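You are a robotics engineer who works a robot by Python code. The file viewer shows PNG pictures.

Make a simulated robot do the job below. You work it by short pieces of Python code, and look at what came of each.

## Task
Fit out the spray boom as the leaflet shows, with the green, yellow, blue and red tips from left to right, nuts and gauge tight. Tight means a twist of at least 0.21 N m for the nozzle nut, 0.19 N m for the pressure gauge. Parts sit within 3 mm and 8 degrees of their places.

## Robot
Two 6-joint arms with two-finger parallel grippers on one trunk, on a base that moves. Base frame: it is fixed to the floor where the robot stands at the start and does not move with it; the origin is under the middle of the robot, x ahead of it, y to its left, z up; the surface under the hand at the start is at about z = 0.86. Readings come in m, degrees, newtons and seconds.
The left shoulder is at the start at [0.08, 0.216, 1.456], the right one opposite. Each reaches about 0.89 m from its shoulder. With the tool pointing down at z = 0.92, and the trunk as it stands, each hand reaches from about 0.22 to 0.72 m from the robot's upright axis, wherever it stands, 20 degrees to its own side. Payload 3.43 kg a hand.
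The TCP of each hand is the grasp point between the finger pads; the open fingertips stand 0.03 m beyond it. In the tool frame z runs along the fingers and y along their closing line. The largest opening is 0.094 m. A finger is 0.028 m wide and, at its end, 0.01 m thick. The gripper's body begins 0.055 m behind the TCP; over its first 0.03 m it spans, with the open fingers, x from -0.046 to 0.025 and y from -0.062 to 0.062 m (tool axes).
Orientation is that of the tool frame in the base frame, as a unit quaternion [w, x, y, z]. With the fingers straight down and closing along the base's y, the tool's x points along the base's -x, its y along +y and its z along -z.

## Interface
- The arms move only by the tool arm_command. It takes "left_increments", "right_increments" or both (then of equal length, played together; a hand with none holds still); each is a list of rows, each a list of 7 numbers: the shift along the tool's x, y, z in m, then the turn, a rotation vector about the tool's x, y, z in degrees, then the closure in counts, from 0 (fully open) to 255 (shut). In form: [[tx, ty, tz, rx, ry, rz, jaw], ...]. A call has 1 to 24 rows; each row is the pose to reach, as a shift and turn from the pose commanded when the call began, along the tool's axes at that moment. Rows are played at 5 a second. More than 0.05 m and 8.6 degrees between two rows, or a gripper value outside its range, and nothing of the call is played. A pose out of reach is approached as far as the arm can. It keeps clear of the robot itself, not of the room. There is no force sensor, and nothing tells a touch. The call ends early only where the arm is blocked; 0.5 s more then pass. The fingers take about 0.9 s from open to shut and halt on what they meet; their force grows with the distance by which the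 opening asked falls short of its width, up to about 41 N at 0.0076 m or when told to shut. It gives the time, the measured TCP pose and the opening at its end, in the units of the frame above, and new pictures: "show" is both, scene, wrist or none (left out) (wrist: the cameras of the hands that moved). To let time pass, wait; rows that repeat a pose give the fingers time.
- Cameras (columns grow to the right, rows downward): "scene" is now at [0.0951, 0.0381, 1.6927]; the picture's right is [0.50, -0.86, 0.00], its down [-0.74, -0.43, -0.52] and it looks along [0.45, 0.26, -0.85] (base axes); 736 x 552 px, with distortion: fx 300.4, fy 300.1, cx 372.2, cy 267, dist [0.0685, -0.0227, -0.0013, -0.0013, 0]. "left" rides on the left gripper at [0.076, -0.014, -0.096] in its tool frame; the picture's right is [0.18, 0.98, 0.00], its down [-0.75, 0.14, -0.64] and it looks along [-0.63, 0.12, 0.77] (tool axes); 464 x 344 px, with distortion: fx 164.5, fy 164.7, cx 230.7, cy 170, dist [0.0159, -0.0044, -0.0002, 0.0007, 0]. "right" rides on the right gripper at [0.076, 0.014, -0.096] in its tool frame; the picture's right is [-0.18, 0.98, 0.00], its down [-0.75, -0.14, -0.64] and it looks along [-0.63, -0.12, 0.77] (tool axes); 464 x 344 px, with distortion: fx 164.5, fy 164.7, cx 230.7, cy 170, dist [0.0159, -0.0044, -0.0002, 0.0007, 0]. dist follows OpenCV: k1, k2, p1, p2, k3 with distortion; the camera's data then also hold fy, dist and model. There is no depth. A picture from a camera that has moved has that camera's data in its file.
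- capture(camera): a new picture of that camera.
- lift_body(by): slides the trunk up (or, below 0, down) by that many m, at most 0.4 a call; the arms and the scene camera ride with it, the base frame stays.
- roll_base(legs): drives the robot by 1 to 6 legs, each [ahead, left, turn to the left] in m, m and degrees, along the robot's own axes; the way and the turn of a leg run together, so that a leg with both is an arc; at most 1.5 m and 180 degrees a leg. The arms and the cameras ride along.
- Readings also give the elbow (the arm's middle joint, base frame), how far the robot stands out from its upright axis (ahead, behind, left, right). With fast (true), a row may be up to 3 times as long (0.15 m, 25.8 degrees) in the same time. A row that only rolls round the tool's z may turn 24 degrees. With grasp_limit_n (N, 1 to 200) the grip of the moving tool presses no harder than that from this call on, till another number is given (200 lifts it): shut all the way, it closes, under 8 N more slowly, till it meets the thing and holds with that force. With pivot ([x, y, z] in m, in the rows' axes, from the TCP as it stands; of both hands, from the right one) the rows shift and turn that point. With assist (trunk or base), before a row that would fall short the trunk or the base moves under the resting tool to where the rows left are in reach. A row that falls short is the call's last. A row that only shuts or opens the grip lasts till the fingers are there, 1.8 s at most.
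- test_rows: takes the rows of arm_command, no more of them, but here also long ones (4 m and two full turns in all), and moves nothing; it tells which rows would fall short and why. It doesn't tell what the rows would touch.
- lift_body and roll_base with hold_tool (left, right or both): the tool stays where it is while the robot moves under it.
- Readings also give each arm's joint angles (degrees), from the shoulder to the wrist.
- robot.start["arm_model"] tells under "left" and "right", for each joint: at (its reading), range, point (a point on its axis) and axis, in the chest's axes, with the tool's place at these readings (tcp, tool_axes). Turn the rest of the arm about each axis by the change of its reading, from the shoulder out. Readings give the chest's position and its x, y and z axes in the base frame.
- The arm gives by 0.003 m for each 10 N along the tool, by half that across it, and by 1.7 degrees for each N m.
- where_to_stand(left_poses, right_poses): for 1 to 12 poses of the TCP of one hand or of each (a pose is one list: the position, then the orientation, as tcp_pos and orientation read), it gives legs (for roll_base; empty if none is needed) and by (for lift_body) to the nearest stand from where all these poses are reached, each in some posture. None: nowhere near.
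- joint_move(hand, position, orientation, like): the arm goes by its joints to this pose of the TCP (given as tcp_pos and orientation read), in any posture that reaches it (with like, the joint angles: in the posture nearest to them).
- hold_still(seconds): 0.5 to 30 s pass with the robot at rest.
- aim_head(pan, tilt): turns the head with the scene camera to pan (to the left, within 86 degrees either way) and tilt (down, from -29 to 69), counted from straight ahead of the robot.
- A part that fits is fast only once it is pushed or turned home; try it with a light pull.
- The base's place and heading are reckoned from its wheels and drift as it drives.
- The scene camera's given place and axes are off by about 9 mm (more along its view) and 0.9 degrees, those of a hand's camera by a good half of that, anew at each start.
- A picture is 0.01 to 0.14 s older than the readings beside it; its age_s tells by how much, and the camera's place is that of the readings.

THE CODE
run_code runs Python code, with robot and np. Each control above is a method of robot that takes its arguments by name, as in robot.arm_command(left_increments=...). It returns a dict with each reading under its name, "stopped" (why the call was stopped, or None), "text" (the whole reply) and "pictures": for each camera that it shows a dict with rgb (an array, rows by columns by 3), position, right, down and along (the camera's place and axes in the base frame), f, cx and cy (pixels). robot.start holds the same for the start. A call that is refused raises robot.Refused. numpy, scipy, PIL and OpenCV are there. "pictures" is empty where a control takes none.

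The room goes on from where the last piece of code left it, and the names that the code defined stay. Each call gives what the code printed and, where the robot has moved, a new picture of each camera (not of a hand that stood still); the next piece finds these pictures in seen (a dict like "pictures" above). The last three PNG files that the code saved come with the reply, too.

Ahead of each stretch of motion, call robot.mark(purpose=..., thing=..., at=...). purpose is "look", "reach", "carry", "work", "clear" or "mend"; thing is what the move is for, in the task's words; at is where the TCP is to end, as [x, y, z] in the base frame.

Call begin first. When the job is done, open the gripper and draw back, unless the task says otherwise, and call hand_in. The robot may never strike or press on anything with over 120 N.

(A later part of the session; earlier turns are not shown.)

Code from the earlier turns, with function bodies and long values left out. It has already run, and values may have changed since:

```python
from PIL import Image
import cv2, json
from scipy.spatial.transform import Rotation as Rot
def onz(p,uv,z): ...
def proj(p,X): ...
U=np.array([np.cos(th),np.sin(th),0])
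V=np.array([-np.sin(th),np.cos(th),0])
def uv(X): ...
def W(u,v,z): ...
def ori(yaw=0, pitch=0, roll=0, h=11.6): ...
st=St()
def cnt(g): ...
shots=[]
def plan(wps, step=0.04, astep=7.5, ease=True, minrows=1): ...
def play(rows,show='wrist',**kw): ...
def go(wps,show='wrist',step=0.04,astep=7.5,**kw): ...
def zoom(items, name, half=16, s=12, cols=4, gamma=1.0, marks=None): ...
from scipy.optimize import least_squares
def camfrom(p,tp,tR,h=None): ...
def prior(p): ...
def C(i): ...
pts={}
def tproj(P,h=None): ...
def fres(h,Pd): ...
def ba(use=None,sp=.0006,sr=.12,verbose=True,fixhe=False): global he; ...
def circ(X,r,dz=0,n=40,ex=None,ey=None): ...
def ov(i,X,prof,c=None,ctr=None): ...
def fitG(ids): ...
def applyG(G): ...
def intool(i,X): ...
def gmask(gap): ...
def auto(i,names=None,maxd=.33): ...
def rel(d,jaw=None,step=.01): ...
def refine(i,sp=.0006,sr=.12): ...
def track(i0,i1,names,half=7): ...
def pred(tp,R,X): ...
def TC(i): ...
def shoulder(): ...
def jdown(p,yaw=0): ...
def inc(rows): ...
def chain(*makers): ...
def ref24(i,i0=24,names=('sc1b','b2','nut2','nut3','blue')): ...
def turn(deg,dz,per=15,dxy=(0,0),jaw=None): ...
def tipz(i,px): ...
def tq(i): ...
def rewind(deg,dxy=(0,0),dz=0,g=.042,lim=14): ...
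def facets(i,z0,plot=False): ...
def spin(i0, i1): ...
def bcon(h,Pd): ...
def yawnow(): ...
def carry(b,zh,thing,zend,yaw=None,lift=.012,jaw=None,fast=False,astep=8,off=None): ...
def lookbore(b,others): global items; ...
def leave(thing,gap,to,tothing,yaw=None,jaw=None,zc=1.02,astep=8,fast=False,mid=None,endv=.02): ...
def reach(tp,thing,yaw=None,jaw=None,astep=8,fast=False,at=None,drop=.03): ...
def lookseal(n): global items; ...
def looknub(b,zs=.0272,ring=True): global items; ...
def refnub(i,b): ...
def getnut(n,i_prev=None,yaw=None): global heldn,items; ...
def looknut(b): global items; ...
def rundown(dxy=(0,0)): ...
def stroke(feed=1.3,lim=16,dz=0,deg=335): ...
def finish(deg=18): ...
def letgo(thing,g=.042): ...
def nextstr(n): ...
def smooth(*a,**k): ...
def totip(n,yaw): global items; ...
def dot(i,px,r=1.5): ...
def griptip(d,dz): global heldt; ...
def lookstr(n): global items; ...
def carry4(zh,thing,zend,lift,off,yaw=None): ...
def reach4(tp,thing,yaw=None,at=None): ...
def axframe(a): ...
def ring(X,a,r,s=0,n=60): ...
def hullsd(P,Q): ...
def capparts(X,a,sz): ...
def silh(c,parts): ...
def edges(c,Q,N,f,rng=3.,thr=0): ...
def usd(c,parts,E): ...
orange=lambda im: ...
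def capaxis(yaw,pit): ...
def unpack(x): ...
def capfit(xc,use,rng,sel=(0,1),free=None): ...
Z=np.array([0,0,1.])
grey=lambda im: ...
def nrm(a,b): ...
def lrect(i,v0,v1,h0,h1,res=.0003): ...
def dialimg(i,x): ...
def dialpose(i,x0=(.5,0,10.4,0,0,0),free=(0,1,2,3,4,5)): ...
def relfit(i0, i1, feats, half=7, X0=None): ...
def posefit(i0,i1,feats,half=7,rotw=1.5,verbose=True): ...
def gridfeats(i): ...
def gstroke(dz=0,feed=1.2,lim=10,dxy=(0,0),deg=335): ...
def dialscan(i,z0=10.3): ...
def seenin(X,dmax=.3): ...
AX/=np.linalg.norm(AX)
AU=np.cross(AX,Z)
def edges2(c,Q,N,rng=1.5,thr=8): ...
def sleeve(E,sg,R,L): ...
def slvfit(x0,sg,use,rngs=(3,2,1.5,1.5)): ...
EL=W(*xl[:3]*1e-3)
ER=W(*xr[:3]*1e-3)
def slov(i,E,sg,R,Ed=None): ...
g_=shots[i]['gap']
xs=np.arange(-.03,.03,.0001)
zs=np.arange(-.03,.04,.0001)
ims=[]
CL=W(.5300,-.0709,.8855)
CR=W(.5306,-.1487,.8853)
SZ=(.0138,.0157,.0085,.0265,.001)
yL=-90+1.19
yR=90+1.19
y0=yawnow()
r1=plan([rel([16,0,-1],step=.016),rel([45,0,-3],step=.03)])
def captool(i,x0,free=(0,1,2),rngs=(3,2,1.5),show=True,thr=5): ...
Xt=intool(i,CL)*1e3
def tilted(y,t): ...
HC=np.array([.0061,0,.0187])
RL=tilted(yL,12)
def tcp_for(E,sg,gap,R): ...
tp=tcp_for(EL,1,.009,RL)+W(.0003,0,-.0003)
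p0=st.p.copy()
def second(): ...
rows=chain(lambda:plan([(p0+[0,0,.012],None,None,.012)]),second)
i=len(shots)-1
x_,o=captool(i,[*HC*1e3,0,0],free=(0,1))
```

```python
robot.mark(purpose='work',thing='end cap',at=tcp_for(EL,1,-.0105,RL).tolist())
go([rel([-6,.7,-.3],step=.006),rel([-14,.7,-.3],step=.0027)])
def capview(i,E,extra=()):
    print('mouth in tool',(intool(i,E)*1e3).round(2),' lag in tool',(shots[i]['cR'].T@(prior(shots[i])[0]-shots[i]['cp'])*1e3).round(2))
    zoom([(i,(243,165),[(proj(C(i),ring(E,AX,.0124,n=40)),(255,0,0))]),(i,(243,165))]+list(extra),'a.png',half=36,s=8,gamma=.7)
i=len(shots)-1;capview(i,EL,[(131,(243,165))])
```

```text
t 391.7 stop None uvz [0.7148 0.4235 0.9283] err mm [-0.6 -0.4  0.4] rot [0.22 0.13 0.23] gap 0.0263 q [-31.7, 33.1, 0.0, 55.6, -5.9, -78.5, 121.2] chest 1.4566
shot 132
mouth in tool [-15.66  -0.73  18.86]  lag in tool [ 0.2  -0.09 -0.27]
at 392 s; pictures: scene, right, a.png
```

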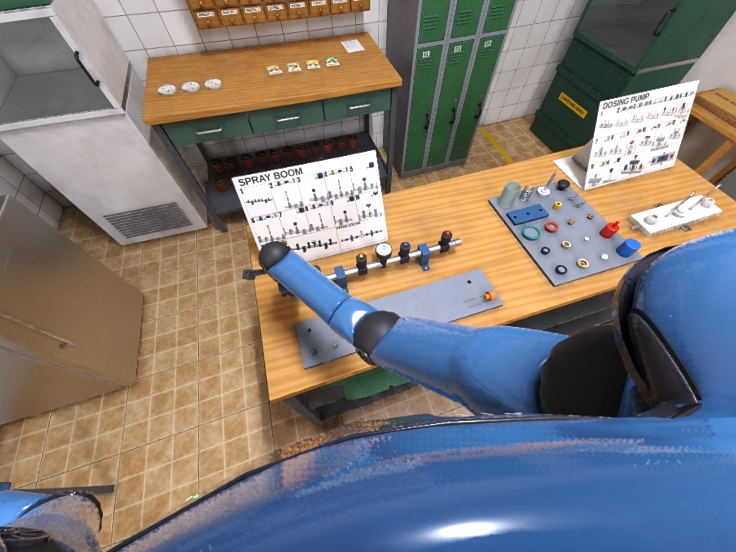

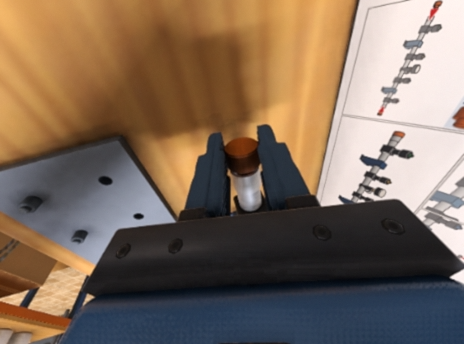

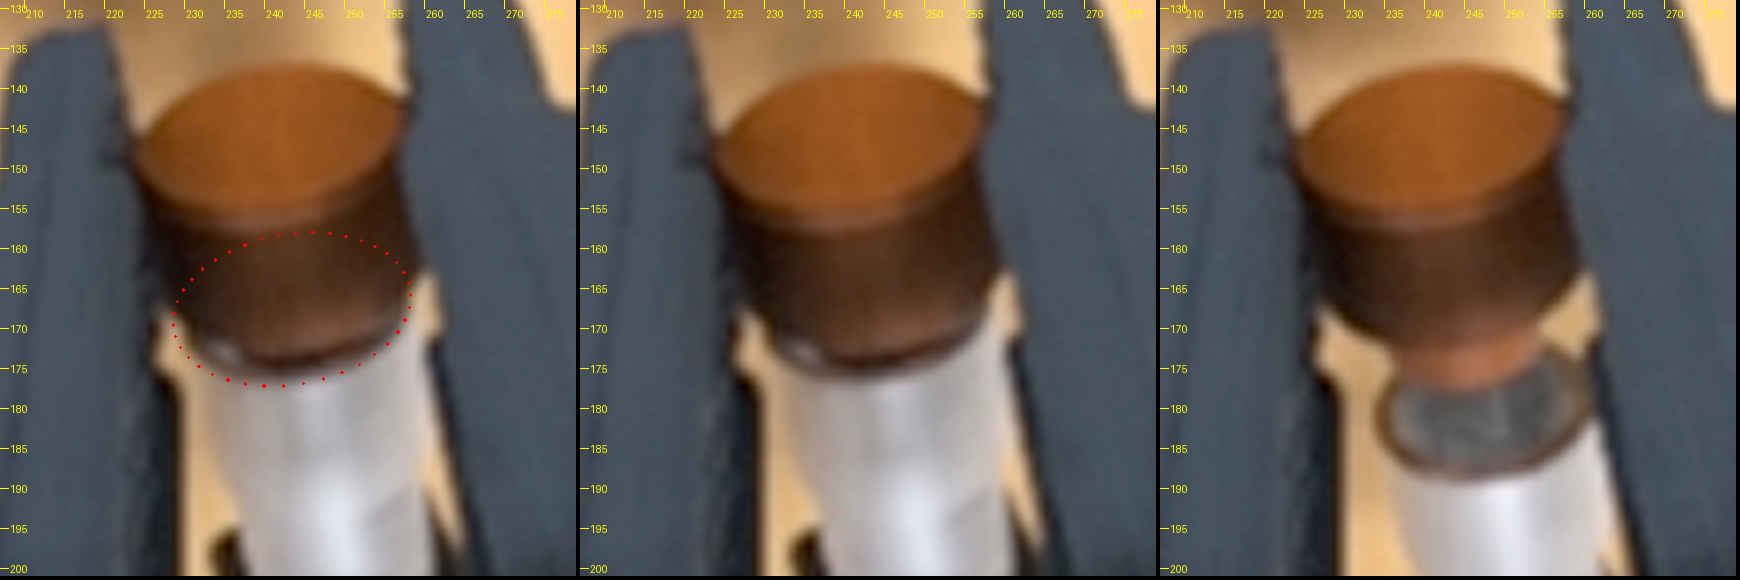

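```python
go([rel([-8,-.2,0],step=.0016)])
i=len(shots)-1;capview(i,EL,[(132,(243,165))])
FL=[(W(u_,v_,.871),.012) for u_,v_ in ((.60,.40),(.56,.40),(.615,.43),(.56,.33),(.60,.33),(.60,.36))]+[(W(u_,v_,.86),.015) for u_ in np.arange(.56,.83,.025) for v_ in np.arange(.3,.56,.025) if not(u_<.63 and v_<.46)]
posefit(132,i,FL)
```

```text
t 393.3 stop None uvz [0.7148 0.4199 0.929 ] err mm [-0.4  4.   1.2] rot [ 0.2   0.32 -0.07] gap 0.0263 q [-31.1, 32.2, 0.0, 57.2, -5.7, -79.0, 120.4] chest 1.4569
shot 133
mouth in tool [-11.28  -0.05  18.93]  lag in tool [ 3.77 -0.63 -0.36]
posefit 132 133 28 tcp [0.7151 0.4205 0.9286] vs cmd [-0.13  4.52  0.79] rot vs cmd [ 0.23  0.32 -0.23] res 0.85
at 393 s; pictures: scene, right, a.png
```

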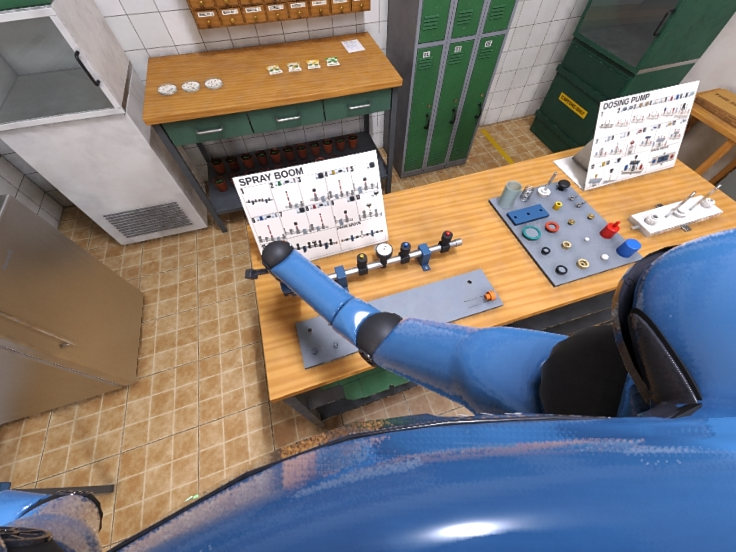

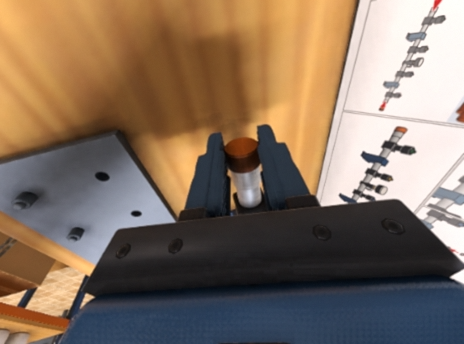

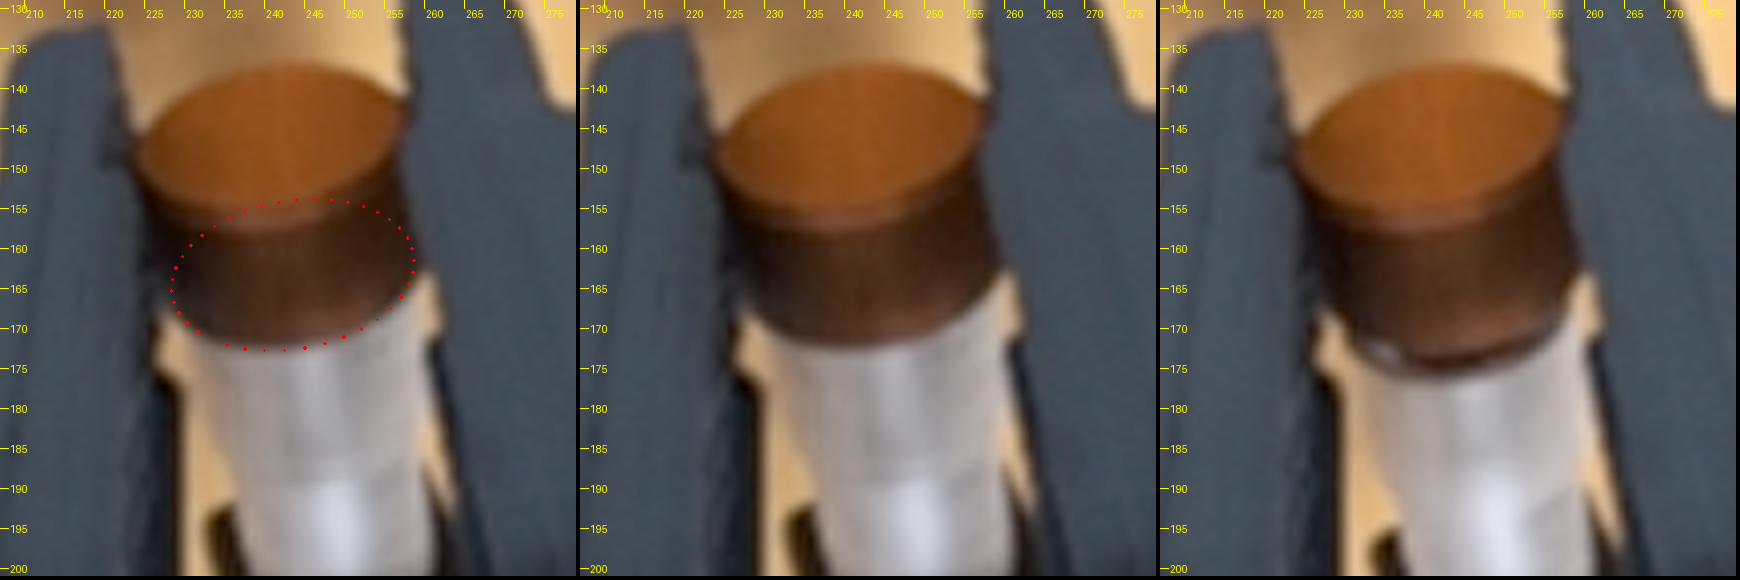

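```python
shots[133]['ba']=posefit(132,133,FL,verbose=False)
go([rel([-2,0,0],step=.001)])
i=len(shots)-1;capview(i,EL,[(133,(243,165))]);shots[i]['ba']=posefit(133,i,FL)
for j in (133,i): print(j,(intool(j,EL)*1e3).round(2))
```

```text
t 393.8 stop None uvz [0.7148 0.4199 0.929 ] err mm [-0.5  6.   1.2] rot [ 0.2   0.32 -0.07] gap 0.0263 q [-31.0, 32.1, 0.0, 57.4, -5.5, -79.0, 120.3] chest 1.4565
shot 134
mouth in tool [-11.3   -0.05  18.94]  lag in tool [ 5.78 -0.62 -0.37]
posefit 133 134 31 tcp [0.7151 0.4202 0.9286] vs cmd [-0.21  6.27  0.78] rot vs cmd [ 0.23  0.39 -0.17] res 0.26
133 [-12.02  -0.82  19.36]
134 [-11.8   -0.77  19.35]
at 394 s; pictures: scene, a.png
```

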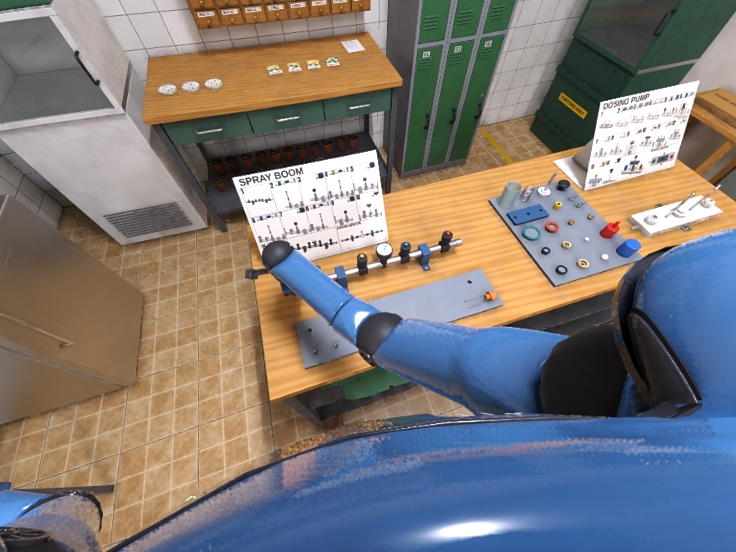

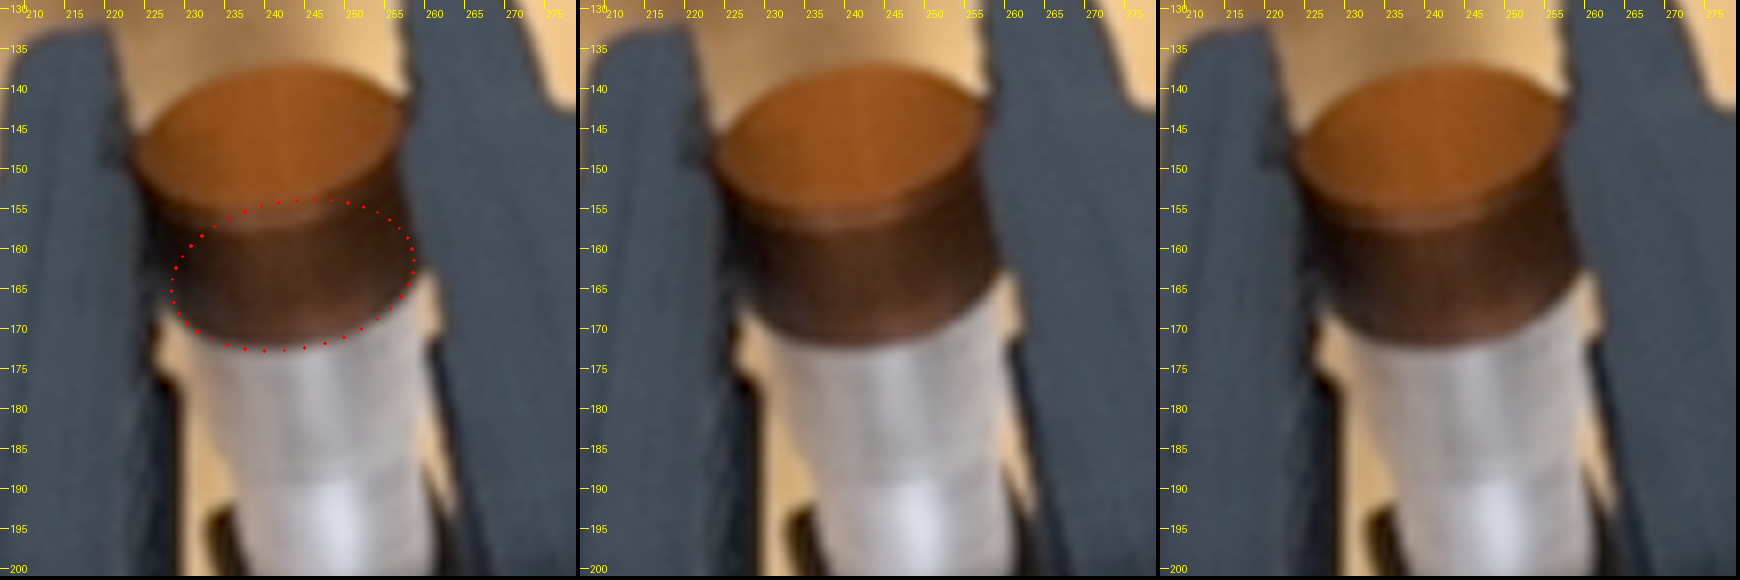

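```python
go([rel([4,0,0],step=.002),rel([7.3,0,0],step=.0012)])
i=len(shots)-1;capview(i,EL,[(134,(243,165))]);shots[i]['ba']=posefit(134,i,FL)
for j in (134,i): print(j,(intool(j,EL)*1e3).round(2))
```

```text
t 395.1 stop None uvz [0.7149 0.42   0.929 ] err mm [-0.3 -1.2  1.2] rot [0.22 0.14 0.07] gap 0.0263 q [-31.3, 32.6, 0.0, 56.4, -5.9, -78.8, 120.7] chest 1.4554
shot 135
mouth in tool [-11.57  -0.66  19.33]  lag in tool [-1.16  0.02 -0.71]
posefit 134 135 31 tcp [0.715  0.4203 0.9285] vs cmd [-0.15 -0.99  0.72] rot vs cmd [0.24 0.11 0.02] res 0.34
134 [-11.8   -0.77  19.35]
135 [-11.74  -0.63  19.36]
at 395 s; pictures: scene, a.png
```

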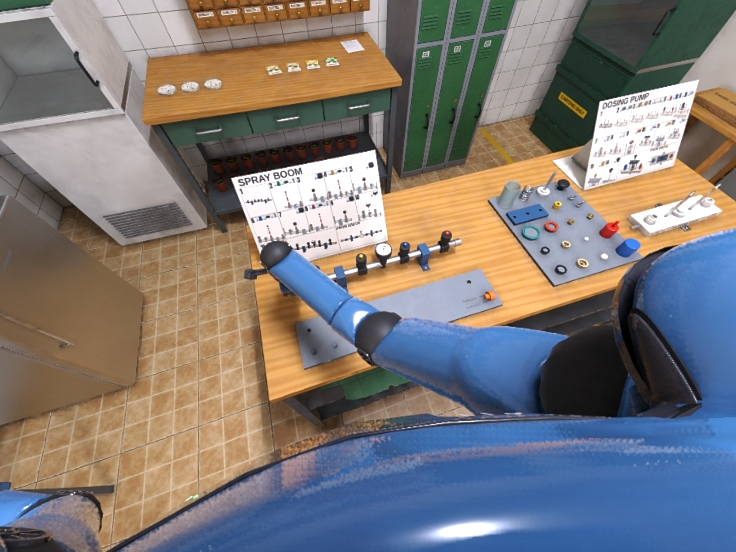

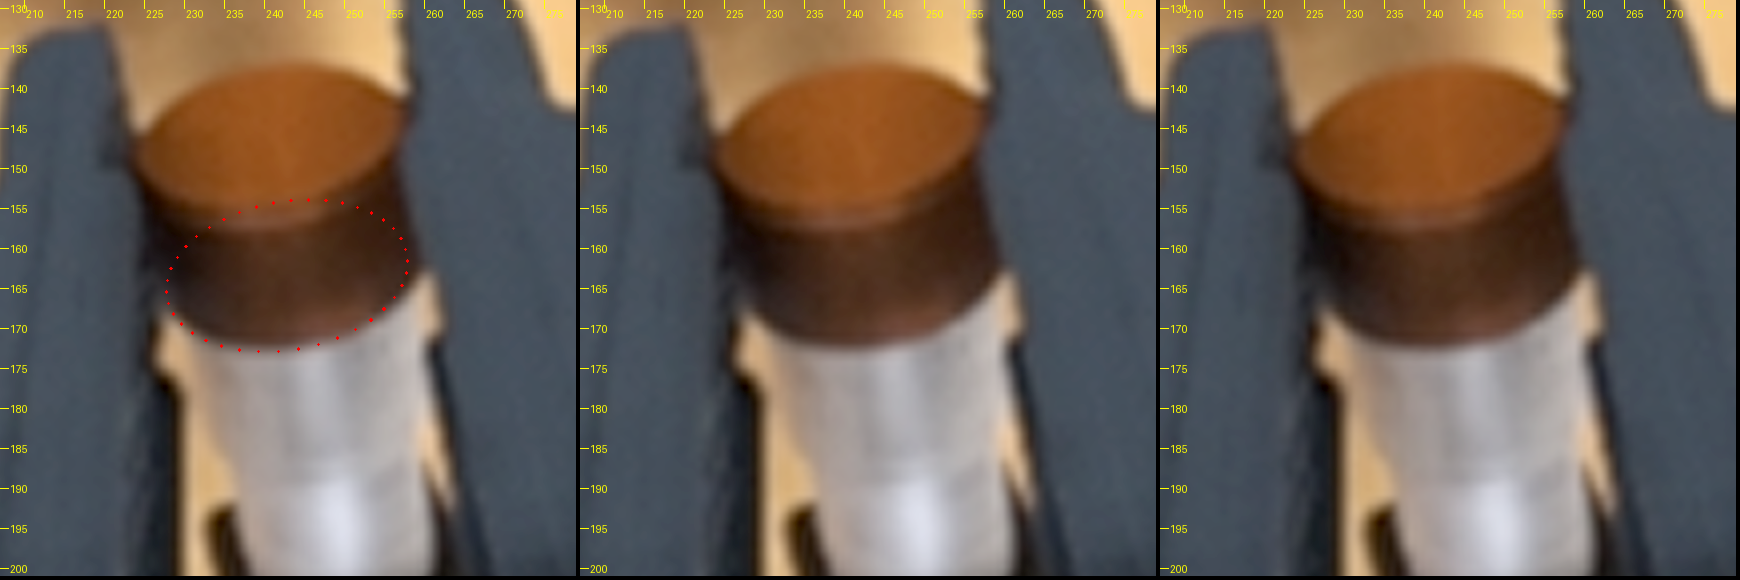

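```python
robot.mark(purpose='clear',thing='end cap',at=(st.p+W(-.01,.005,.05)).tolist())
go([(None,None,cnt(.042))]);i=len(shots)-1;shots[i]['ba']=posefit(135,i,FL);print((intool(i,EL)*1e3).round(2))
capview(i,EL)
def yawrow(R): return np.degrees(np.arctan2(-R[:,0]@V,-R[:,0]@U))
def camat(p,R): return camfrom(shots[-1],p,R)
for uvz,y in (((.685,.40,.99),-45),((.67,.385,.99),-30),((.665,.37,.995),-20),((.66,.35,.995),-10),((.655,.33,.995),0),((.65,.31,.995),15),((.64,.29,.99),30)):
    c=camat(W(*uvz),ori(y));q=proj(c,EL)[0];print(uvz,y,q.round(),gmask(.042)[int(q[1]),int(q[0])],uv(c['position']).round(3),round(jdown(W(*uvz))[0],1))
```

```text
t 396.1 stop None uvz [0.7147 0.4217 0.928 ] err mm [-0.5  0.5  0.2] rot [0.22 0.14 0.07] gap 0.0424 q [-31.4, 32.8, 0.0, 56.2, -5.9, -78.7, 120.8] chest 1.4564
shot 136
posefit 135 136 27 tcp [0.7154 0.4214 0.928 ] vs cmd [0.24 0.11 0.15] rot vs cmd [0.24 0.15 0.08] res 0.78
[-12.85  -0.9   18.71]
mouth in tool [-12.85  -0.9   18.71]  lag in tool [ 0.64 -0.13  0.16]
(0.685, 0.4, 0.99) -45 [268. 129.] 1 [0.638 0.453 1.078] 100.9
(0.67, 0.385, 0.99) -30 [281. 137.] 1 [0.611 0.425 1.078] 103.4
(0.665, 0.37, 0.995) -20 [289. 139.] 1 [0.6   0.399 1.083] 105.5
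(0.66, 0.35, 0.995) -10 [300. 145.] 1 [0.591 0.367 1.083] 106.9
(0.655, 0.33, 0.995) 0 [308. 154.] 1 [0.584 0.335 1.083] 108.1
(0.65, 0.31, 0.995) 15 [304. 171.] 1 [0.58  0.296 1.083] 109.1
(0.64, 0.29, 0.99) 30 [293. 192.] 1 [0.576 0.259 1.078] 109.6
at 396 s; pictures: scene, right, a.png
```

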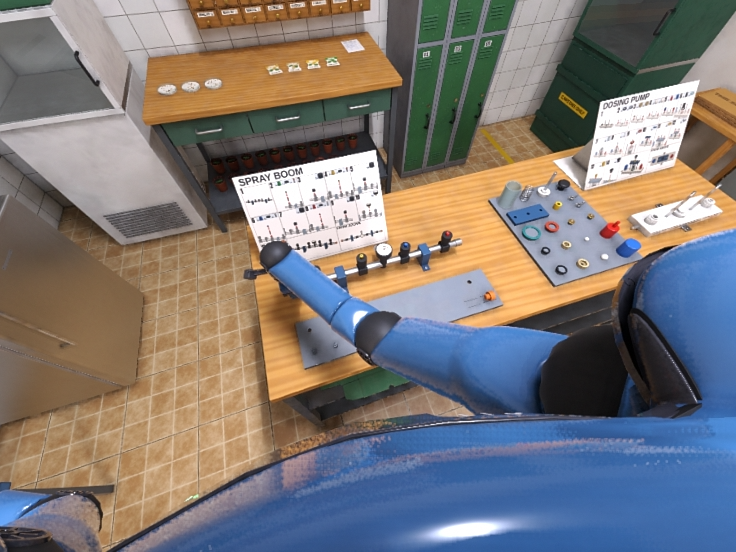

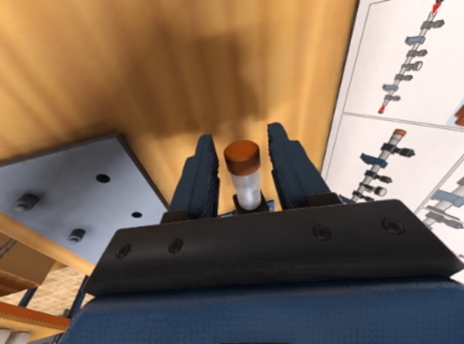

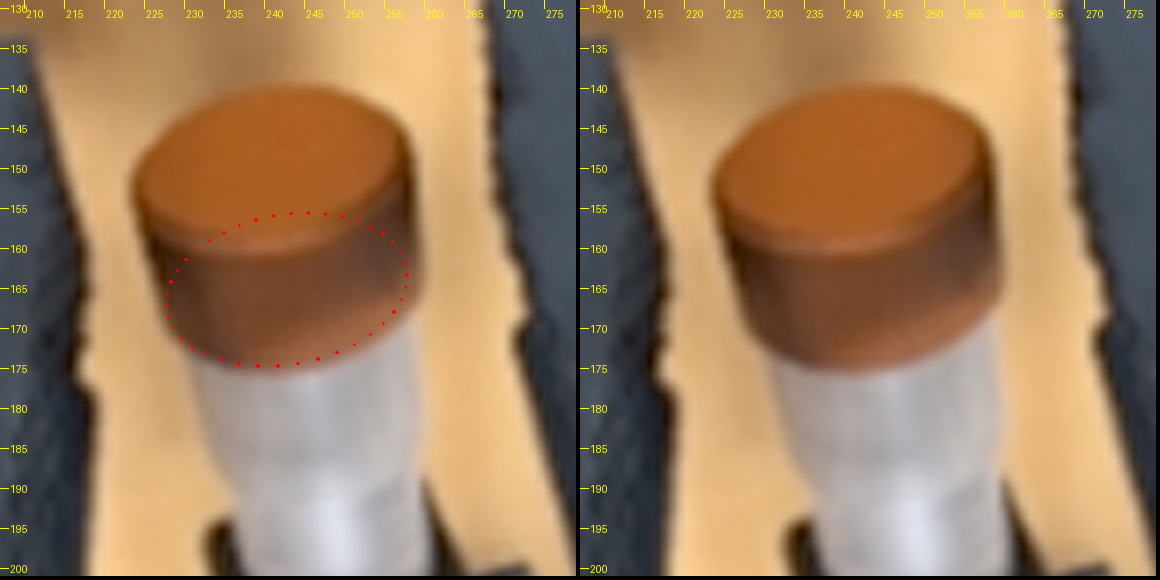

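```python
tp=CR+AX*.006+Z*.019+W(.0009,.0007,0)
p0=st.p.copy()
def second():
    w=[W(.685,.42,.972),W(.635,.36,.974),W(.59,.2,.968),W(.55,-.04,.958),tp+W(.001,.008,.036),tp+[0,0,.014],tp]
    rows=smooth(w,step=.06,yaw=(yL,yR),astep=16)
    n=len(rows);out=[]
    for k,(p,R,j) in enumerate(rows):
        y=yL+(yR-yL)*np.clip((k+1)/(n-1.5),0,1)
        out.append((p,tilted(y,12*np.clip(1-(k+1)/5,0,1)),j))
    rows=out
    return rows[:-1]+[(rows[-1][0]+[0,0,.014],)+rows[-1][1:],(rows[-1][0]+[0,0,.004],)+rows[-1][1:],rows[-1]]
rows=chain(lambda:plan([rel([1,0,-12],step=.012),rel([3,0,-34],step=.024)]),second)
for r_ in rows: print(uv(r_[0]).round(4),round(yawrow(r_[1]),1),np.round(jdown(r_[0])[0],1),round(np.linalg.norm((r_[0]-pts['b1'])[:2])*1e3))
print(robot.test_rows(right_increments=inc(rows)[:24])['text'][:400])
```

```text
[0.7139 0.4217 0.9337] -88.8 83.3 73
[0.7127 0.4222 0.9396] -88.8 85.0 73
[0.708  0.4241 0.9611] -88.8 90.4 76
[0.6877 0.421  0.9715] -75.7 95.8 79
[0.6644 0.4047 0.9732] -62.3 100.0 78
[0.6396 0.3705 0.974 ] -48.9 104.2 83
[0.6245 0.3296 0.9736] -35.5 106.8 97
[0.6099 0.2818 0.9718] -22.1 108.5 129
[0.5964 0.2291 0.9693] -8.8 109.5 172
[0.585  0.1746 0.9671] 4.5 109.9 220
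[0.5755 0.1192 0.9653] 17.9 110.0 271
[0.5669 0.0643 0.9635] 31.2 109.7 323
[0.5588 0.0116 0.9612] 44.5 109.1 374
[ 0.5505 -0.0373  0.9582] 57.9 108.2 422
[ 0.5412 -0.0863  0.9535] 71.2 106.7 470
[ 0.5341 -0.1242  0.9454] 84.5 104.5 508
[ 0.5315 -0.1406  0.9273] 91.2 100.9 524
[ 0.5314 -0.142   0.9183] 91.2 99.3 526
[ 0.5314 -0.142   0.9083] 91.2 97.5 526
[ 0.5314 -0.142   0.9043] 91.2 96.8 526
every row is in reach
at 396 s; pictures: scene
```

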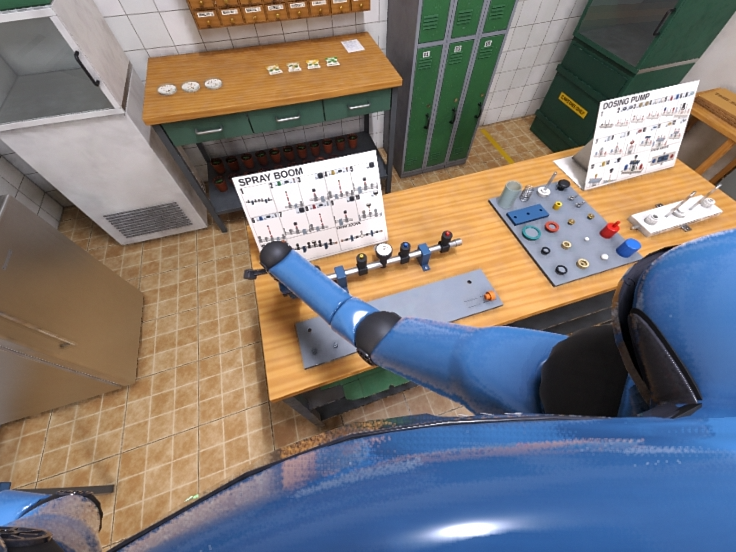

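```python
robot.mark(purpose='reach',thing='end cap',at=tp.tolist())
play(rows,fast=True)
i=len(shots)-1;Xt=intool(i,CR)*1e3;print(Xt)
x_,o=captool(i,[*Xt,0,0],free=(0,1));zoom([o,(130,(240,150))],'a.png',half=40,s=9,gamma=.7)
```

```text
t 400.5 stop None uvz [ 0.5313 -0.1431  0.9037] err mm [-0.1 -1.1 -0.6] rot [-0.16 -0.02 -0.03] gap 0.0424 q [40.7, 11.4, 0.0, 85.4, -0.1, -96.9, -132.0] chest 1.4567
shot 137
[ 5.7976  0.8628 18.7968]
cap in tool [ 7.82  1.56 18.8   0.    0.  ] 127 0.41
at 401 s; pictures: scene, right, a.png
```

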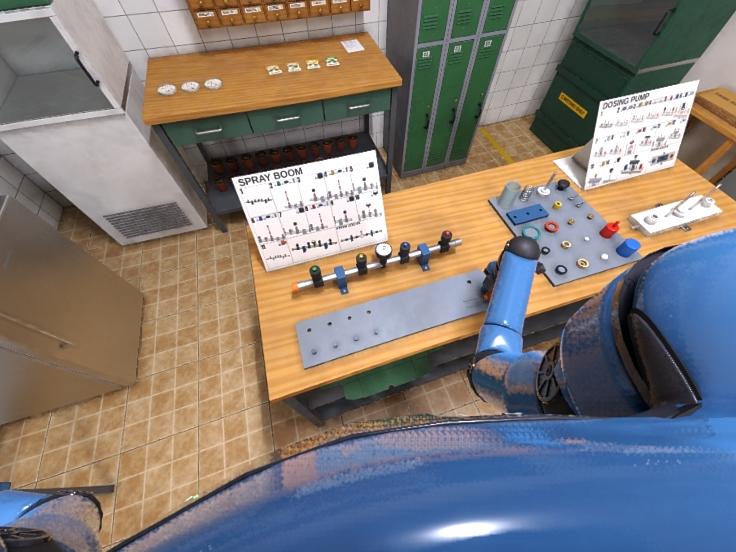

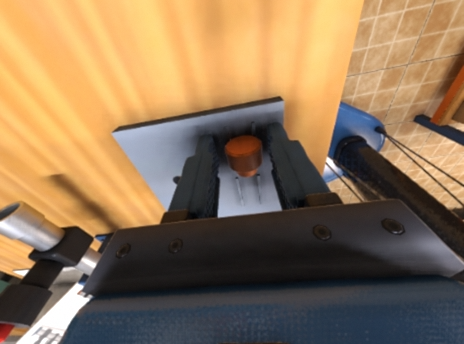

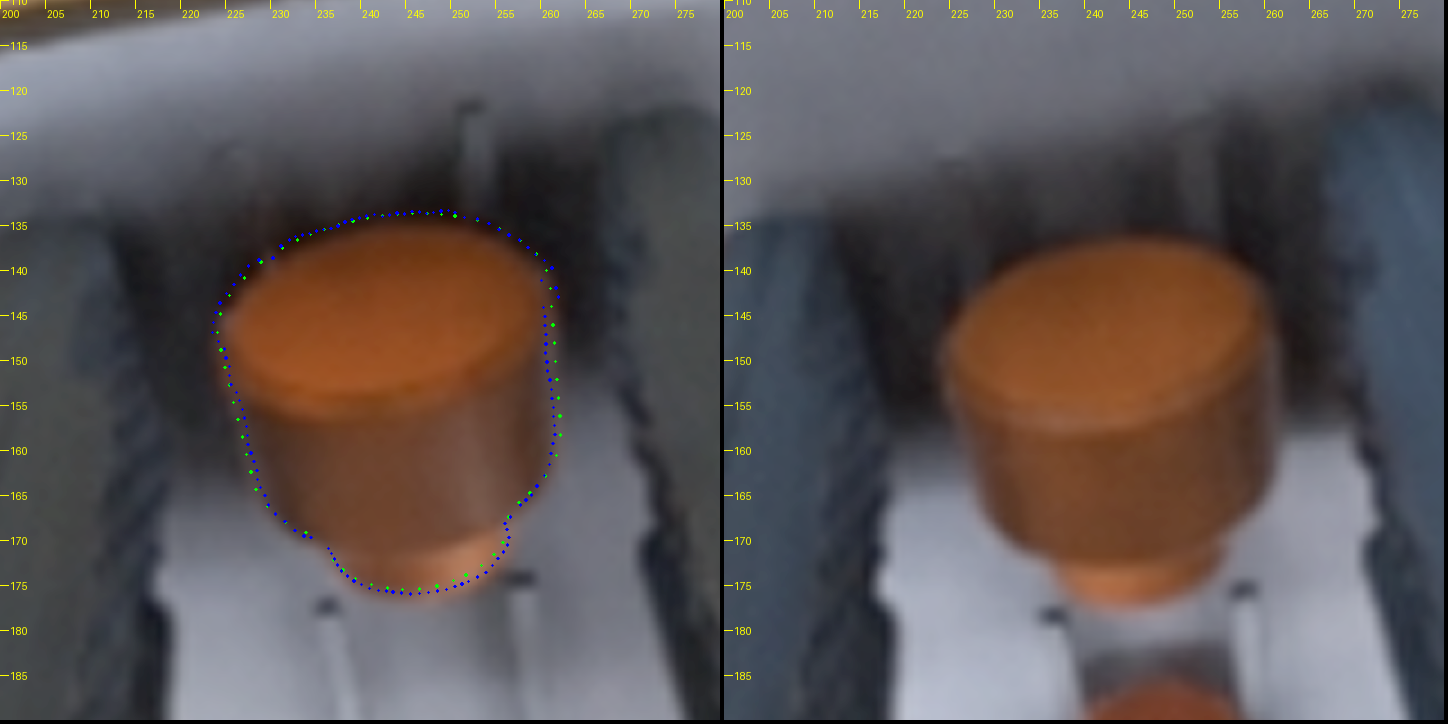

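```python
tb=uv(onz(C(106),(100,199),.871));print('tube foot',tb)
assert tb[1]<-.27 or tb[0]>.81
go([rel([1.3,1.4,0]),(None,None,255)],grasp_limit_n=41,show=None)
HC=np.array([.0056,0,.0187]);RR=tilted(yR,12)
tp=tcp_for(ER,-1,.009,RR)+W(.0003,.0003,0)
robot.mark(purpose='carry',thing='end cap',at=tcp_for(ER,-1,-.0105,RR).tolist())
p0=st.p.copy()
def second():
    rows=smooth([p0+W(.015,-.003,.03),W(.63,-.160,.94),tp-AX*.009-AU*.025+Z*.005,tp],step=.042)
    n=len(rows);rows=[(p,tilted(yR,12*np.clip((k+1)/n*1.25-.1,0,1)),j) for k,(p,R,j) in enumerate(rows)]
    return rows+[rows[-1]]
rows=chain(lambda:plan([(p0+[0,0,.012],None,None,.012)]),second)
for r_ in rows: print(uv(r_[0]).round(4))
t_=robot.test_rows(right_increments=inc(rows)[:24])['text'];print(t_[:300]);assert t_.startswith('every row')
play(rows)
i=len(shots)-1;print('mouth in tool',intool(i,ER)*1e3)
o=[(silh(TC(i),capparts(HC,np.array([-1.,0,0]),SZ))[0][::2],(0,255,0)),(proj(C(i),ring(ER,AX,.0124,n=50)),(255,0,0)),(proj(C(i),ring(ER,AX,.009,n=40)),(255,0,255))]
zoom([(i,(243,165),o),(i,(243,165)),(131,(243,165))],'a.png',half=34,s=9,gamma=.7)
```

```text
tube foot [ 0.8842 -0.4035  0.871 ]
t 401.9 stop None uvz [ 0.5298 -0.1445  0.9034] err mm [-0.2 -1.1 -0.9] rot [-0.09  0.07  0.04] gap 0.0265 q [41.0, 11.3, 0.0, 85.5, -0.1, -96.9, -132.4] chest 1.4567
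[ 0.53   -0.1433  0.9163]
[ 0.5417 -0.1457  0.9327]
[ 0.567  -0.1503  0.9373]
[ 0.605  -0.1562  0.9396]
[ 0.6447 -0.1624  0.9395]
[ 0.6815 -0.1681  0.9354]
[ 0.7096 -0.1693  0.9309]
[ 0.7271 -0.1607  0.9271]
[ 0.7271 -0.1607  0.9271]
every row is in reach
t 404.2 stop None uvz [ 0.7246 -0.1619  0.9274] err mm [-2.4 -1.2  0.3] rot [-0.13 -0.23 -0.08] gap 0.0265 q [32.2, 37.0, 0.0, 48.7, 6.9, -75.9, -124.7] chest 1.4568
shot 138
mouth in tool [-30.5063  -1.8564  19.5158]
at 404 s; pictures: scene, right, a.png
```

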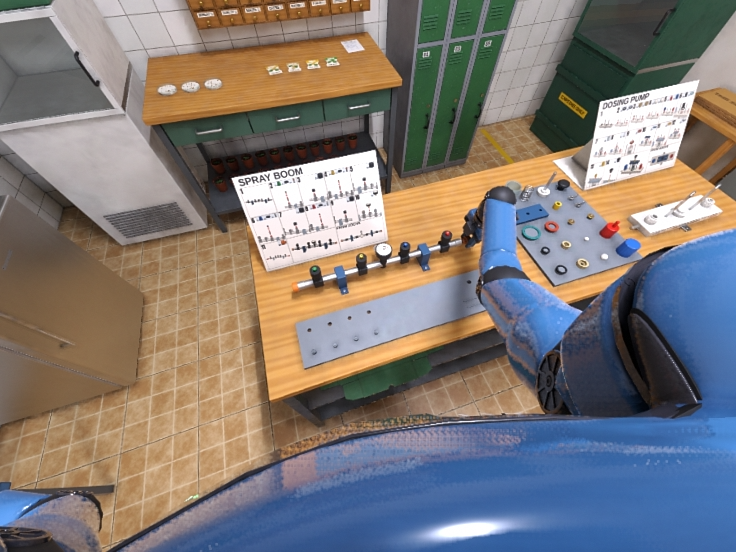

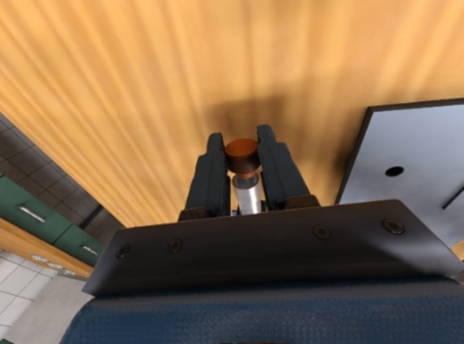

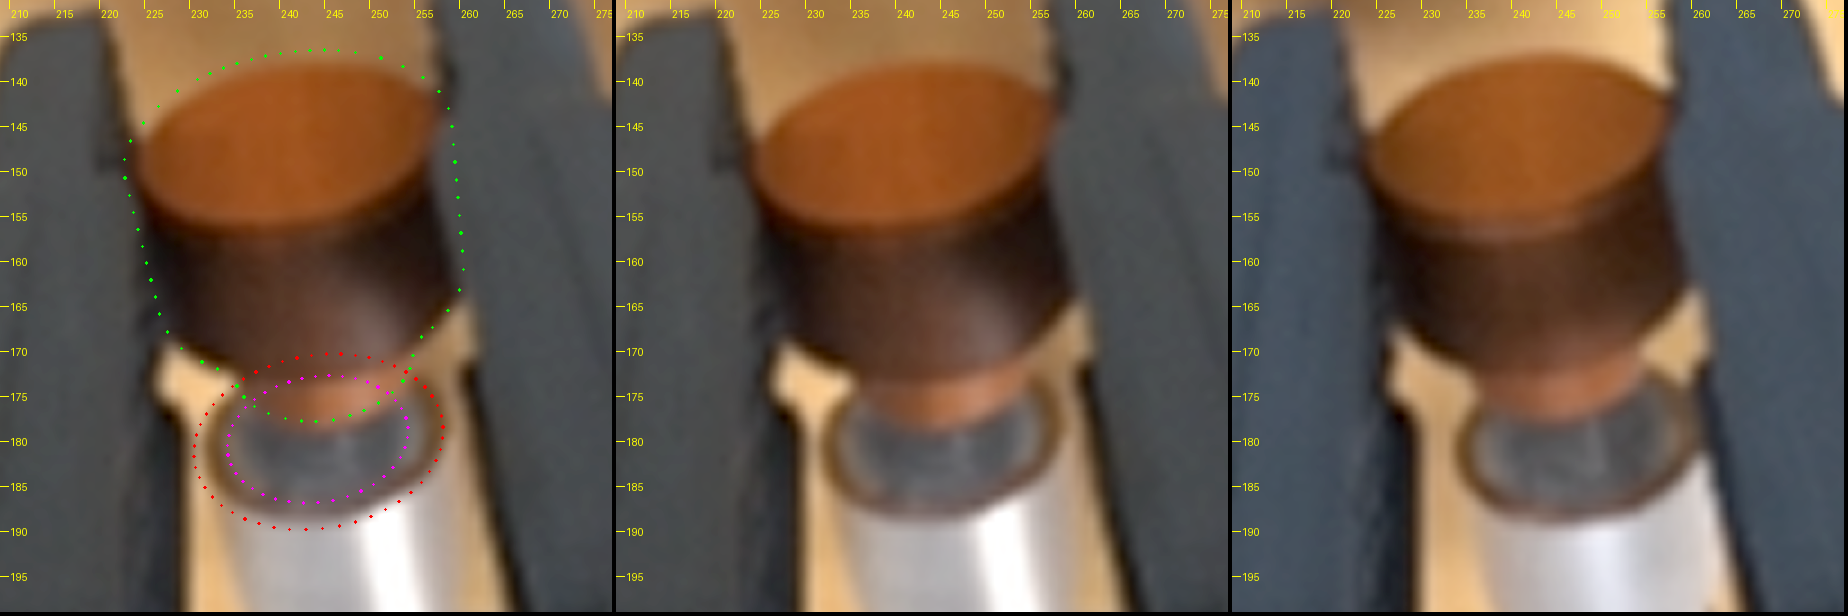

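```python
robot.mark(purpose='work',thing='end cap',at=tcp_for(ER,-1,-.0105,RR).tolist())
go([rel([-6,-.7,1.1],step=.0065),rel([-14,-.7,1.1],step=.0027)])
i=len(shots)-1;capview(i,ER,[(132,(243,165))])
```

```text
t 405.2 stop None uvz [ 0.7257 -0.1506  0.9278] err mm [-1.9 -3.9  1.6] rot [-0.01  0.11 -0.12] gap 0.0265 q [31.0, 35.6, 0.0, 51.1, 6.4, -76.5, -123.2] chest 1.4558
shot 139
mouth in tool [-19.67  -0.41  19.29]  lag in tool [ 4.03  1.4  -1.78]
at 405 s; pictures: scene, right, a.png
```

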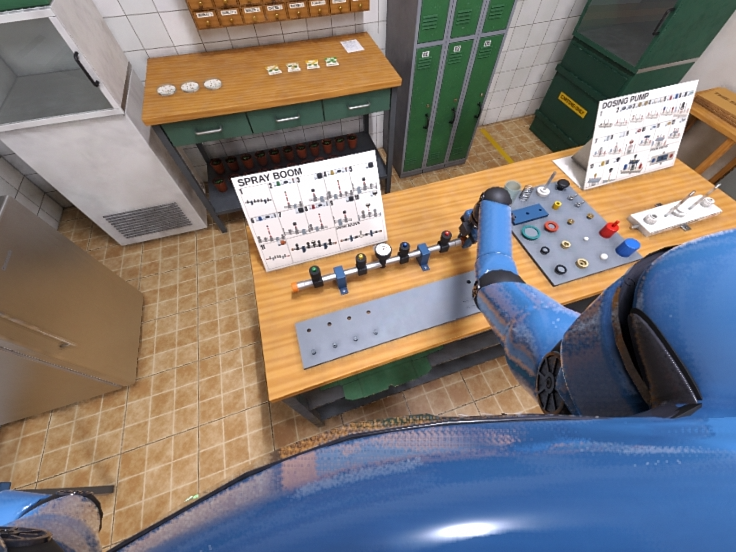

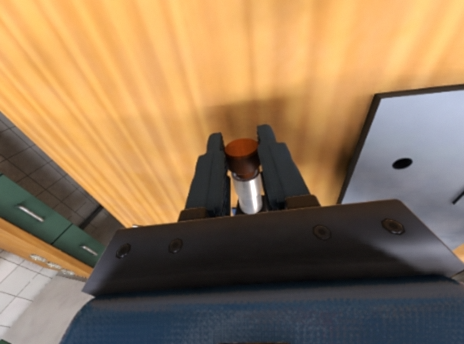

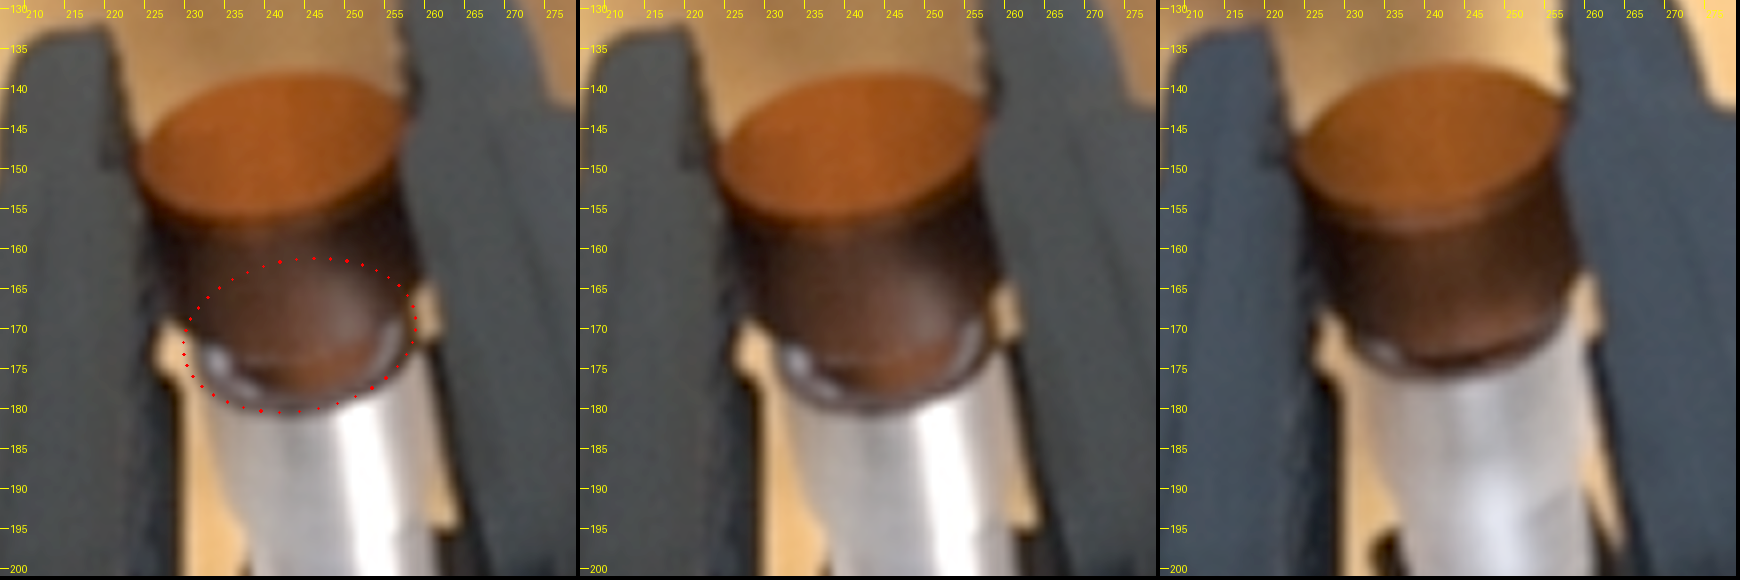

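```python
FR=[(W(u_,v_,.871),.012) for u_,v_ in ((.598,-.1085),(.632,-.165),(.632,-.14),(.632,-.11),(.632,-.08),(.60,-.168),(.57,-.168),(.545,-.10))]+[(W(u_,v_,.86),.015) for u_ in np.arange(.56,.93,.025) for v_ in np.arange(-.30,-.0,.025) if not(u_<.66 and v_>-.19)]
p_,R_=posefit(138,139,FR)
p0_,R0_=prior(shots[138]);print('138 vs cmd',(shots[138]['cR'].T@(p0_-shots[138]['cp'])*1e3).round(2),'moved in tool',(R0_.T@(p_-p0_)*1e3).round(2))
def ringfit(i,X0,free=(0,1),R=.0124):
    c=TC(i);X=np.array(X0,float);free=list(free)
    t=np.radians(np.arange(-62,63,4.));D=np.c_[0*t,np.sin(t),-np.cos(t)]
    for k in range(3):
        Q=proj(c,X*1e-3+D*R);Q2=proj(c,X*1e-3+D*(R+.0005));N=Q2-Q;N/=np.linalg.norm(N,axis=1)[:,None]
        E,b,ok=edges(c,Q,N,lambda im:-np.sqrt(im.mean(2))*16,1.6,thr=3)
        def f(y):
            x=X.copy();x[free]=y;return hullsd(proj(c,ring(x*1e-3,np.array([1.,0,0]),R,n=200)),E)
        s=least_squares(f,X[free],loss='cauchy',f_scale=.3,jac=lambda y:np.stack([(f(y+e)-f(y-e))/.1 for e in np.eye(len(free))*.05],1));X[free]=s.x
    return X,E
its=[]
for j,X0 in ((131,(-29,.6,18.7)),(132,(-15.3,0,18.7)),(138,(-29.5,-1.1,18.7)),(139,(-20,-.3,18.7))):
    X,E=ringfit(j,X0);print(j,X.round(2),len(E));its.append((j,(244,175),[(E,(0,0,255))]))
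zoom(its,'a.png',half=20,s=12,gamma=.7)
```

```text
posefit 138 139 31 tcp [ 0.7259 -0.1516  0.9267] vs cmd [-1.77 -4.85  0.49] rot vs cmd [-0.05  0.07  0.05] res 0.62
138 vs cmd [ 0.96  2.09 -0.8 ] moved in tool [-10.15  -1.07   1.05]
131 [-29.5    0.82  18.7 ] 32
132 [-14.91  -0.39  18.7 ] 32
138 [-28.59  -1.26  18.7 ] 32
139 [-19.71  -0.22  18.7 ] 32
at 405 s; pictures: a.png
```

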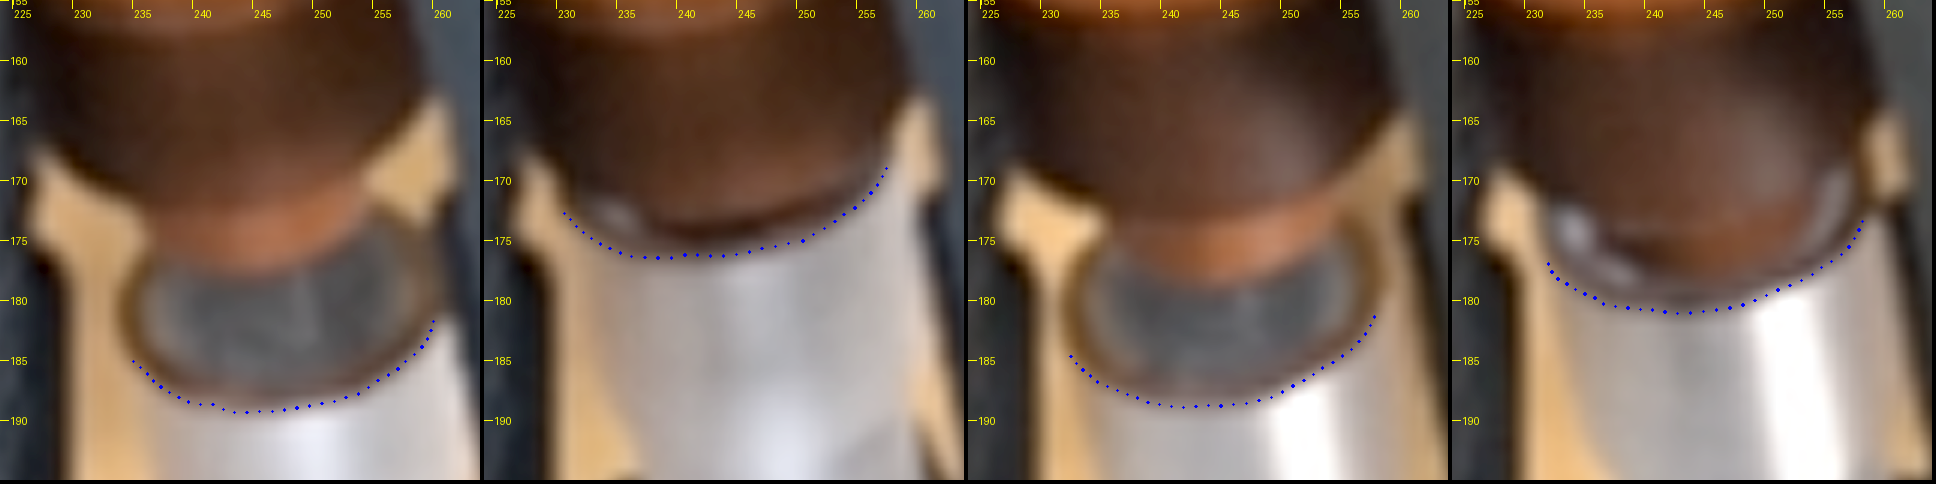

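```python
shots[139]['ba']=(p_,R_)
robot.mark(purpose='mend',thing='end cap',at=tcp_for(ER,-1,-.0105,RR).tolist())
go([rel([4.5,-.1,-.5],step=.0025),rel([4.5,-.2,-1.0]),rel([-.5,-.2,-1.0],step=.0013)])
i=len(shots)-1;capview(i,ER,[(139,(243,165))]);shots[i]['ba']=posefit(139,i,FR);print((intool(i,ER)*1e3).round(2))
```

```text
t 407.0 stop None uvz [ 0.7264 -0.1467  0.9271] err mm [-1.2 -0.4 -0.1] rot [-0.04 -0.3  -0.07] gap 0.0265 q [30.8, 35.3, 0.0, 51.7, 6.6, -77.0, -123.1] chest 1.4555
shot 140
mouth in tool [-15.06   0.01  18.55]  lag in tool [0.03 1.15 0.04]
posefit 139 140 42 tcp [ 0.7259 -0.1473  0.9269] vs cmd [-1.8  -1.12 -0.37] rot vs cmd [-0.16 -0.28 -0.01] res 1.09
[-16.1   -0.71  18.63]
at 407 s; pictures: scene, right, a.png
```

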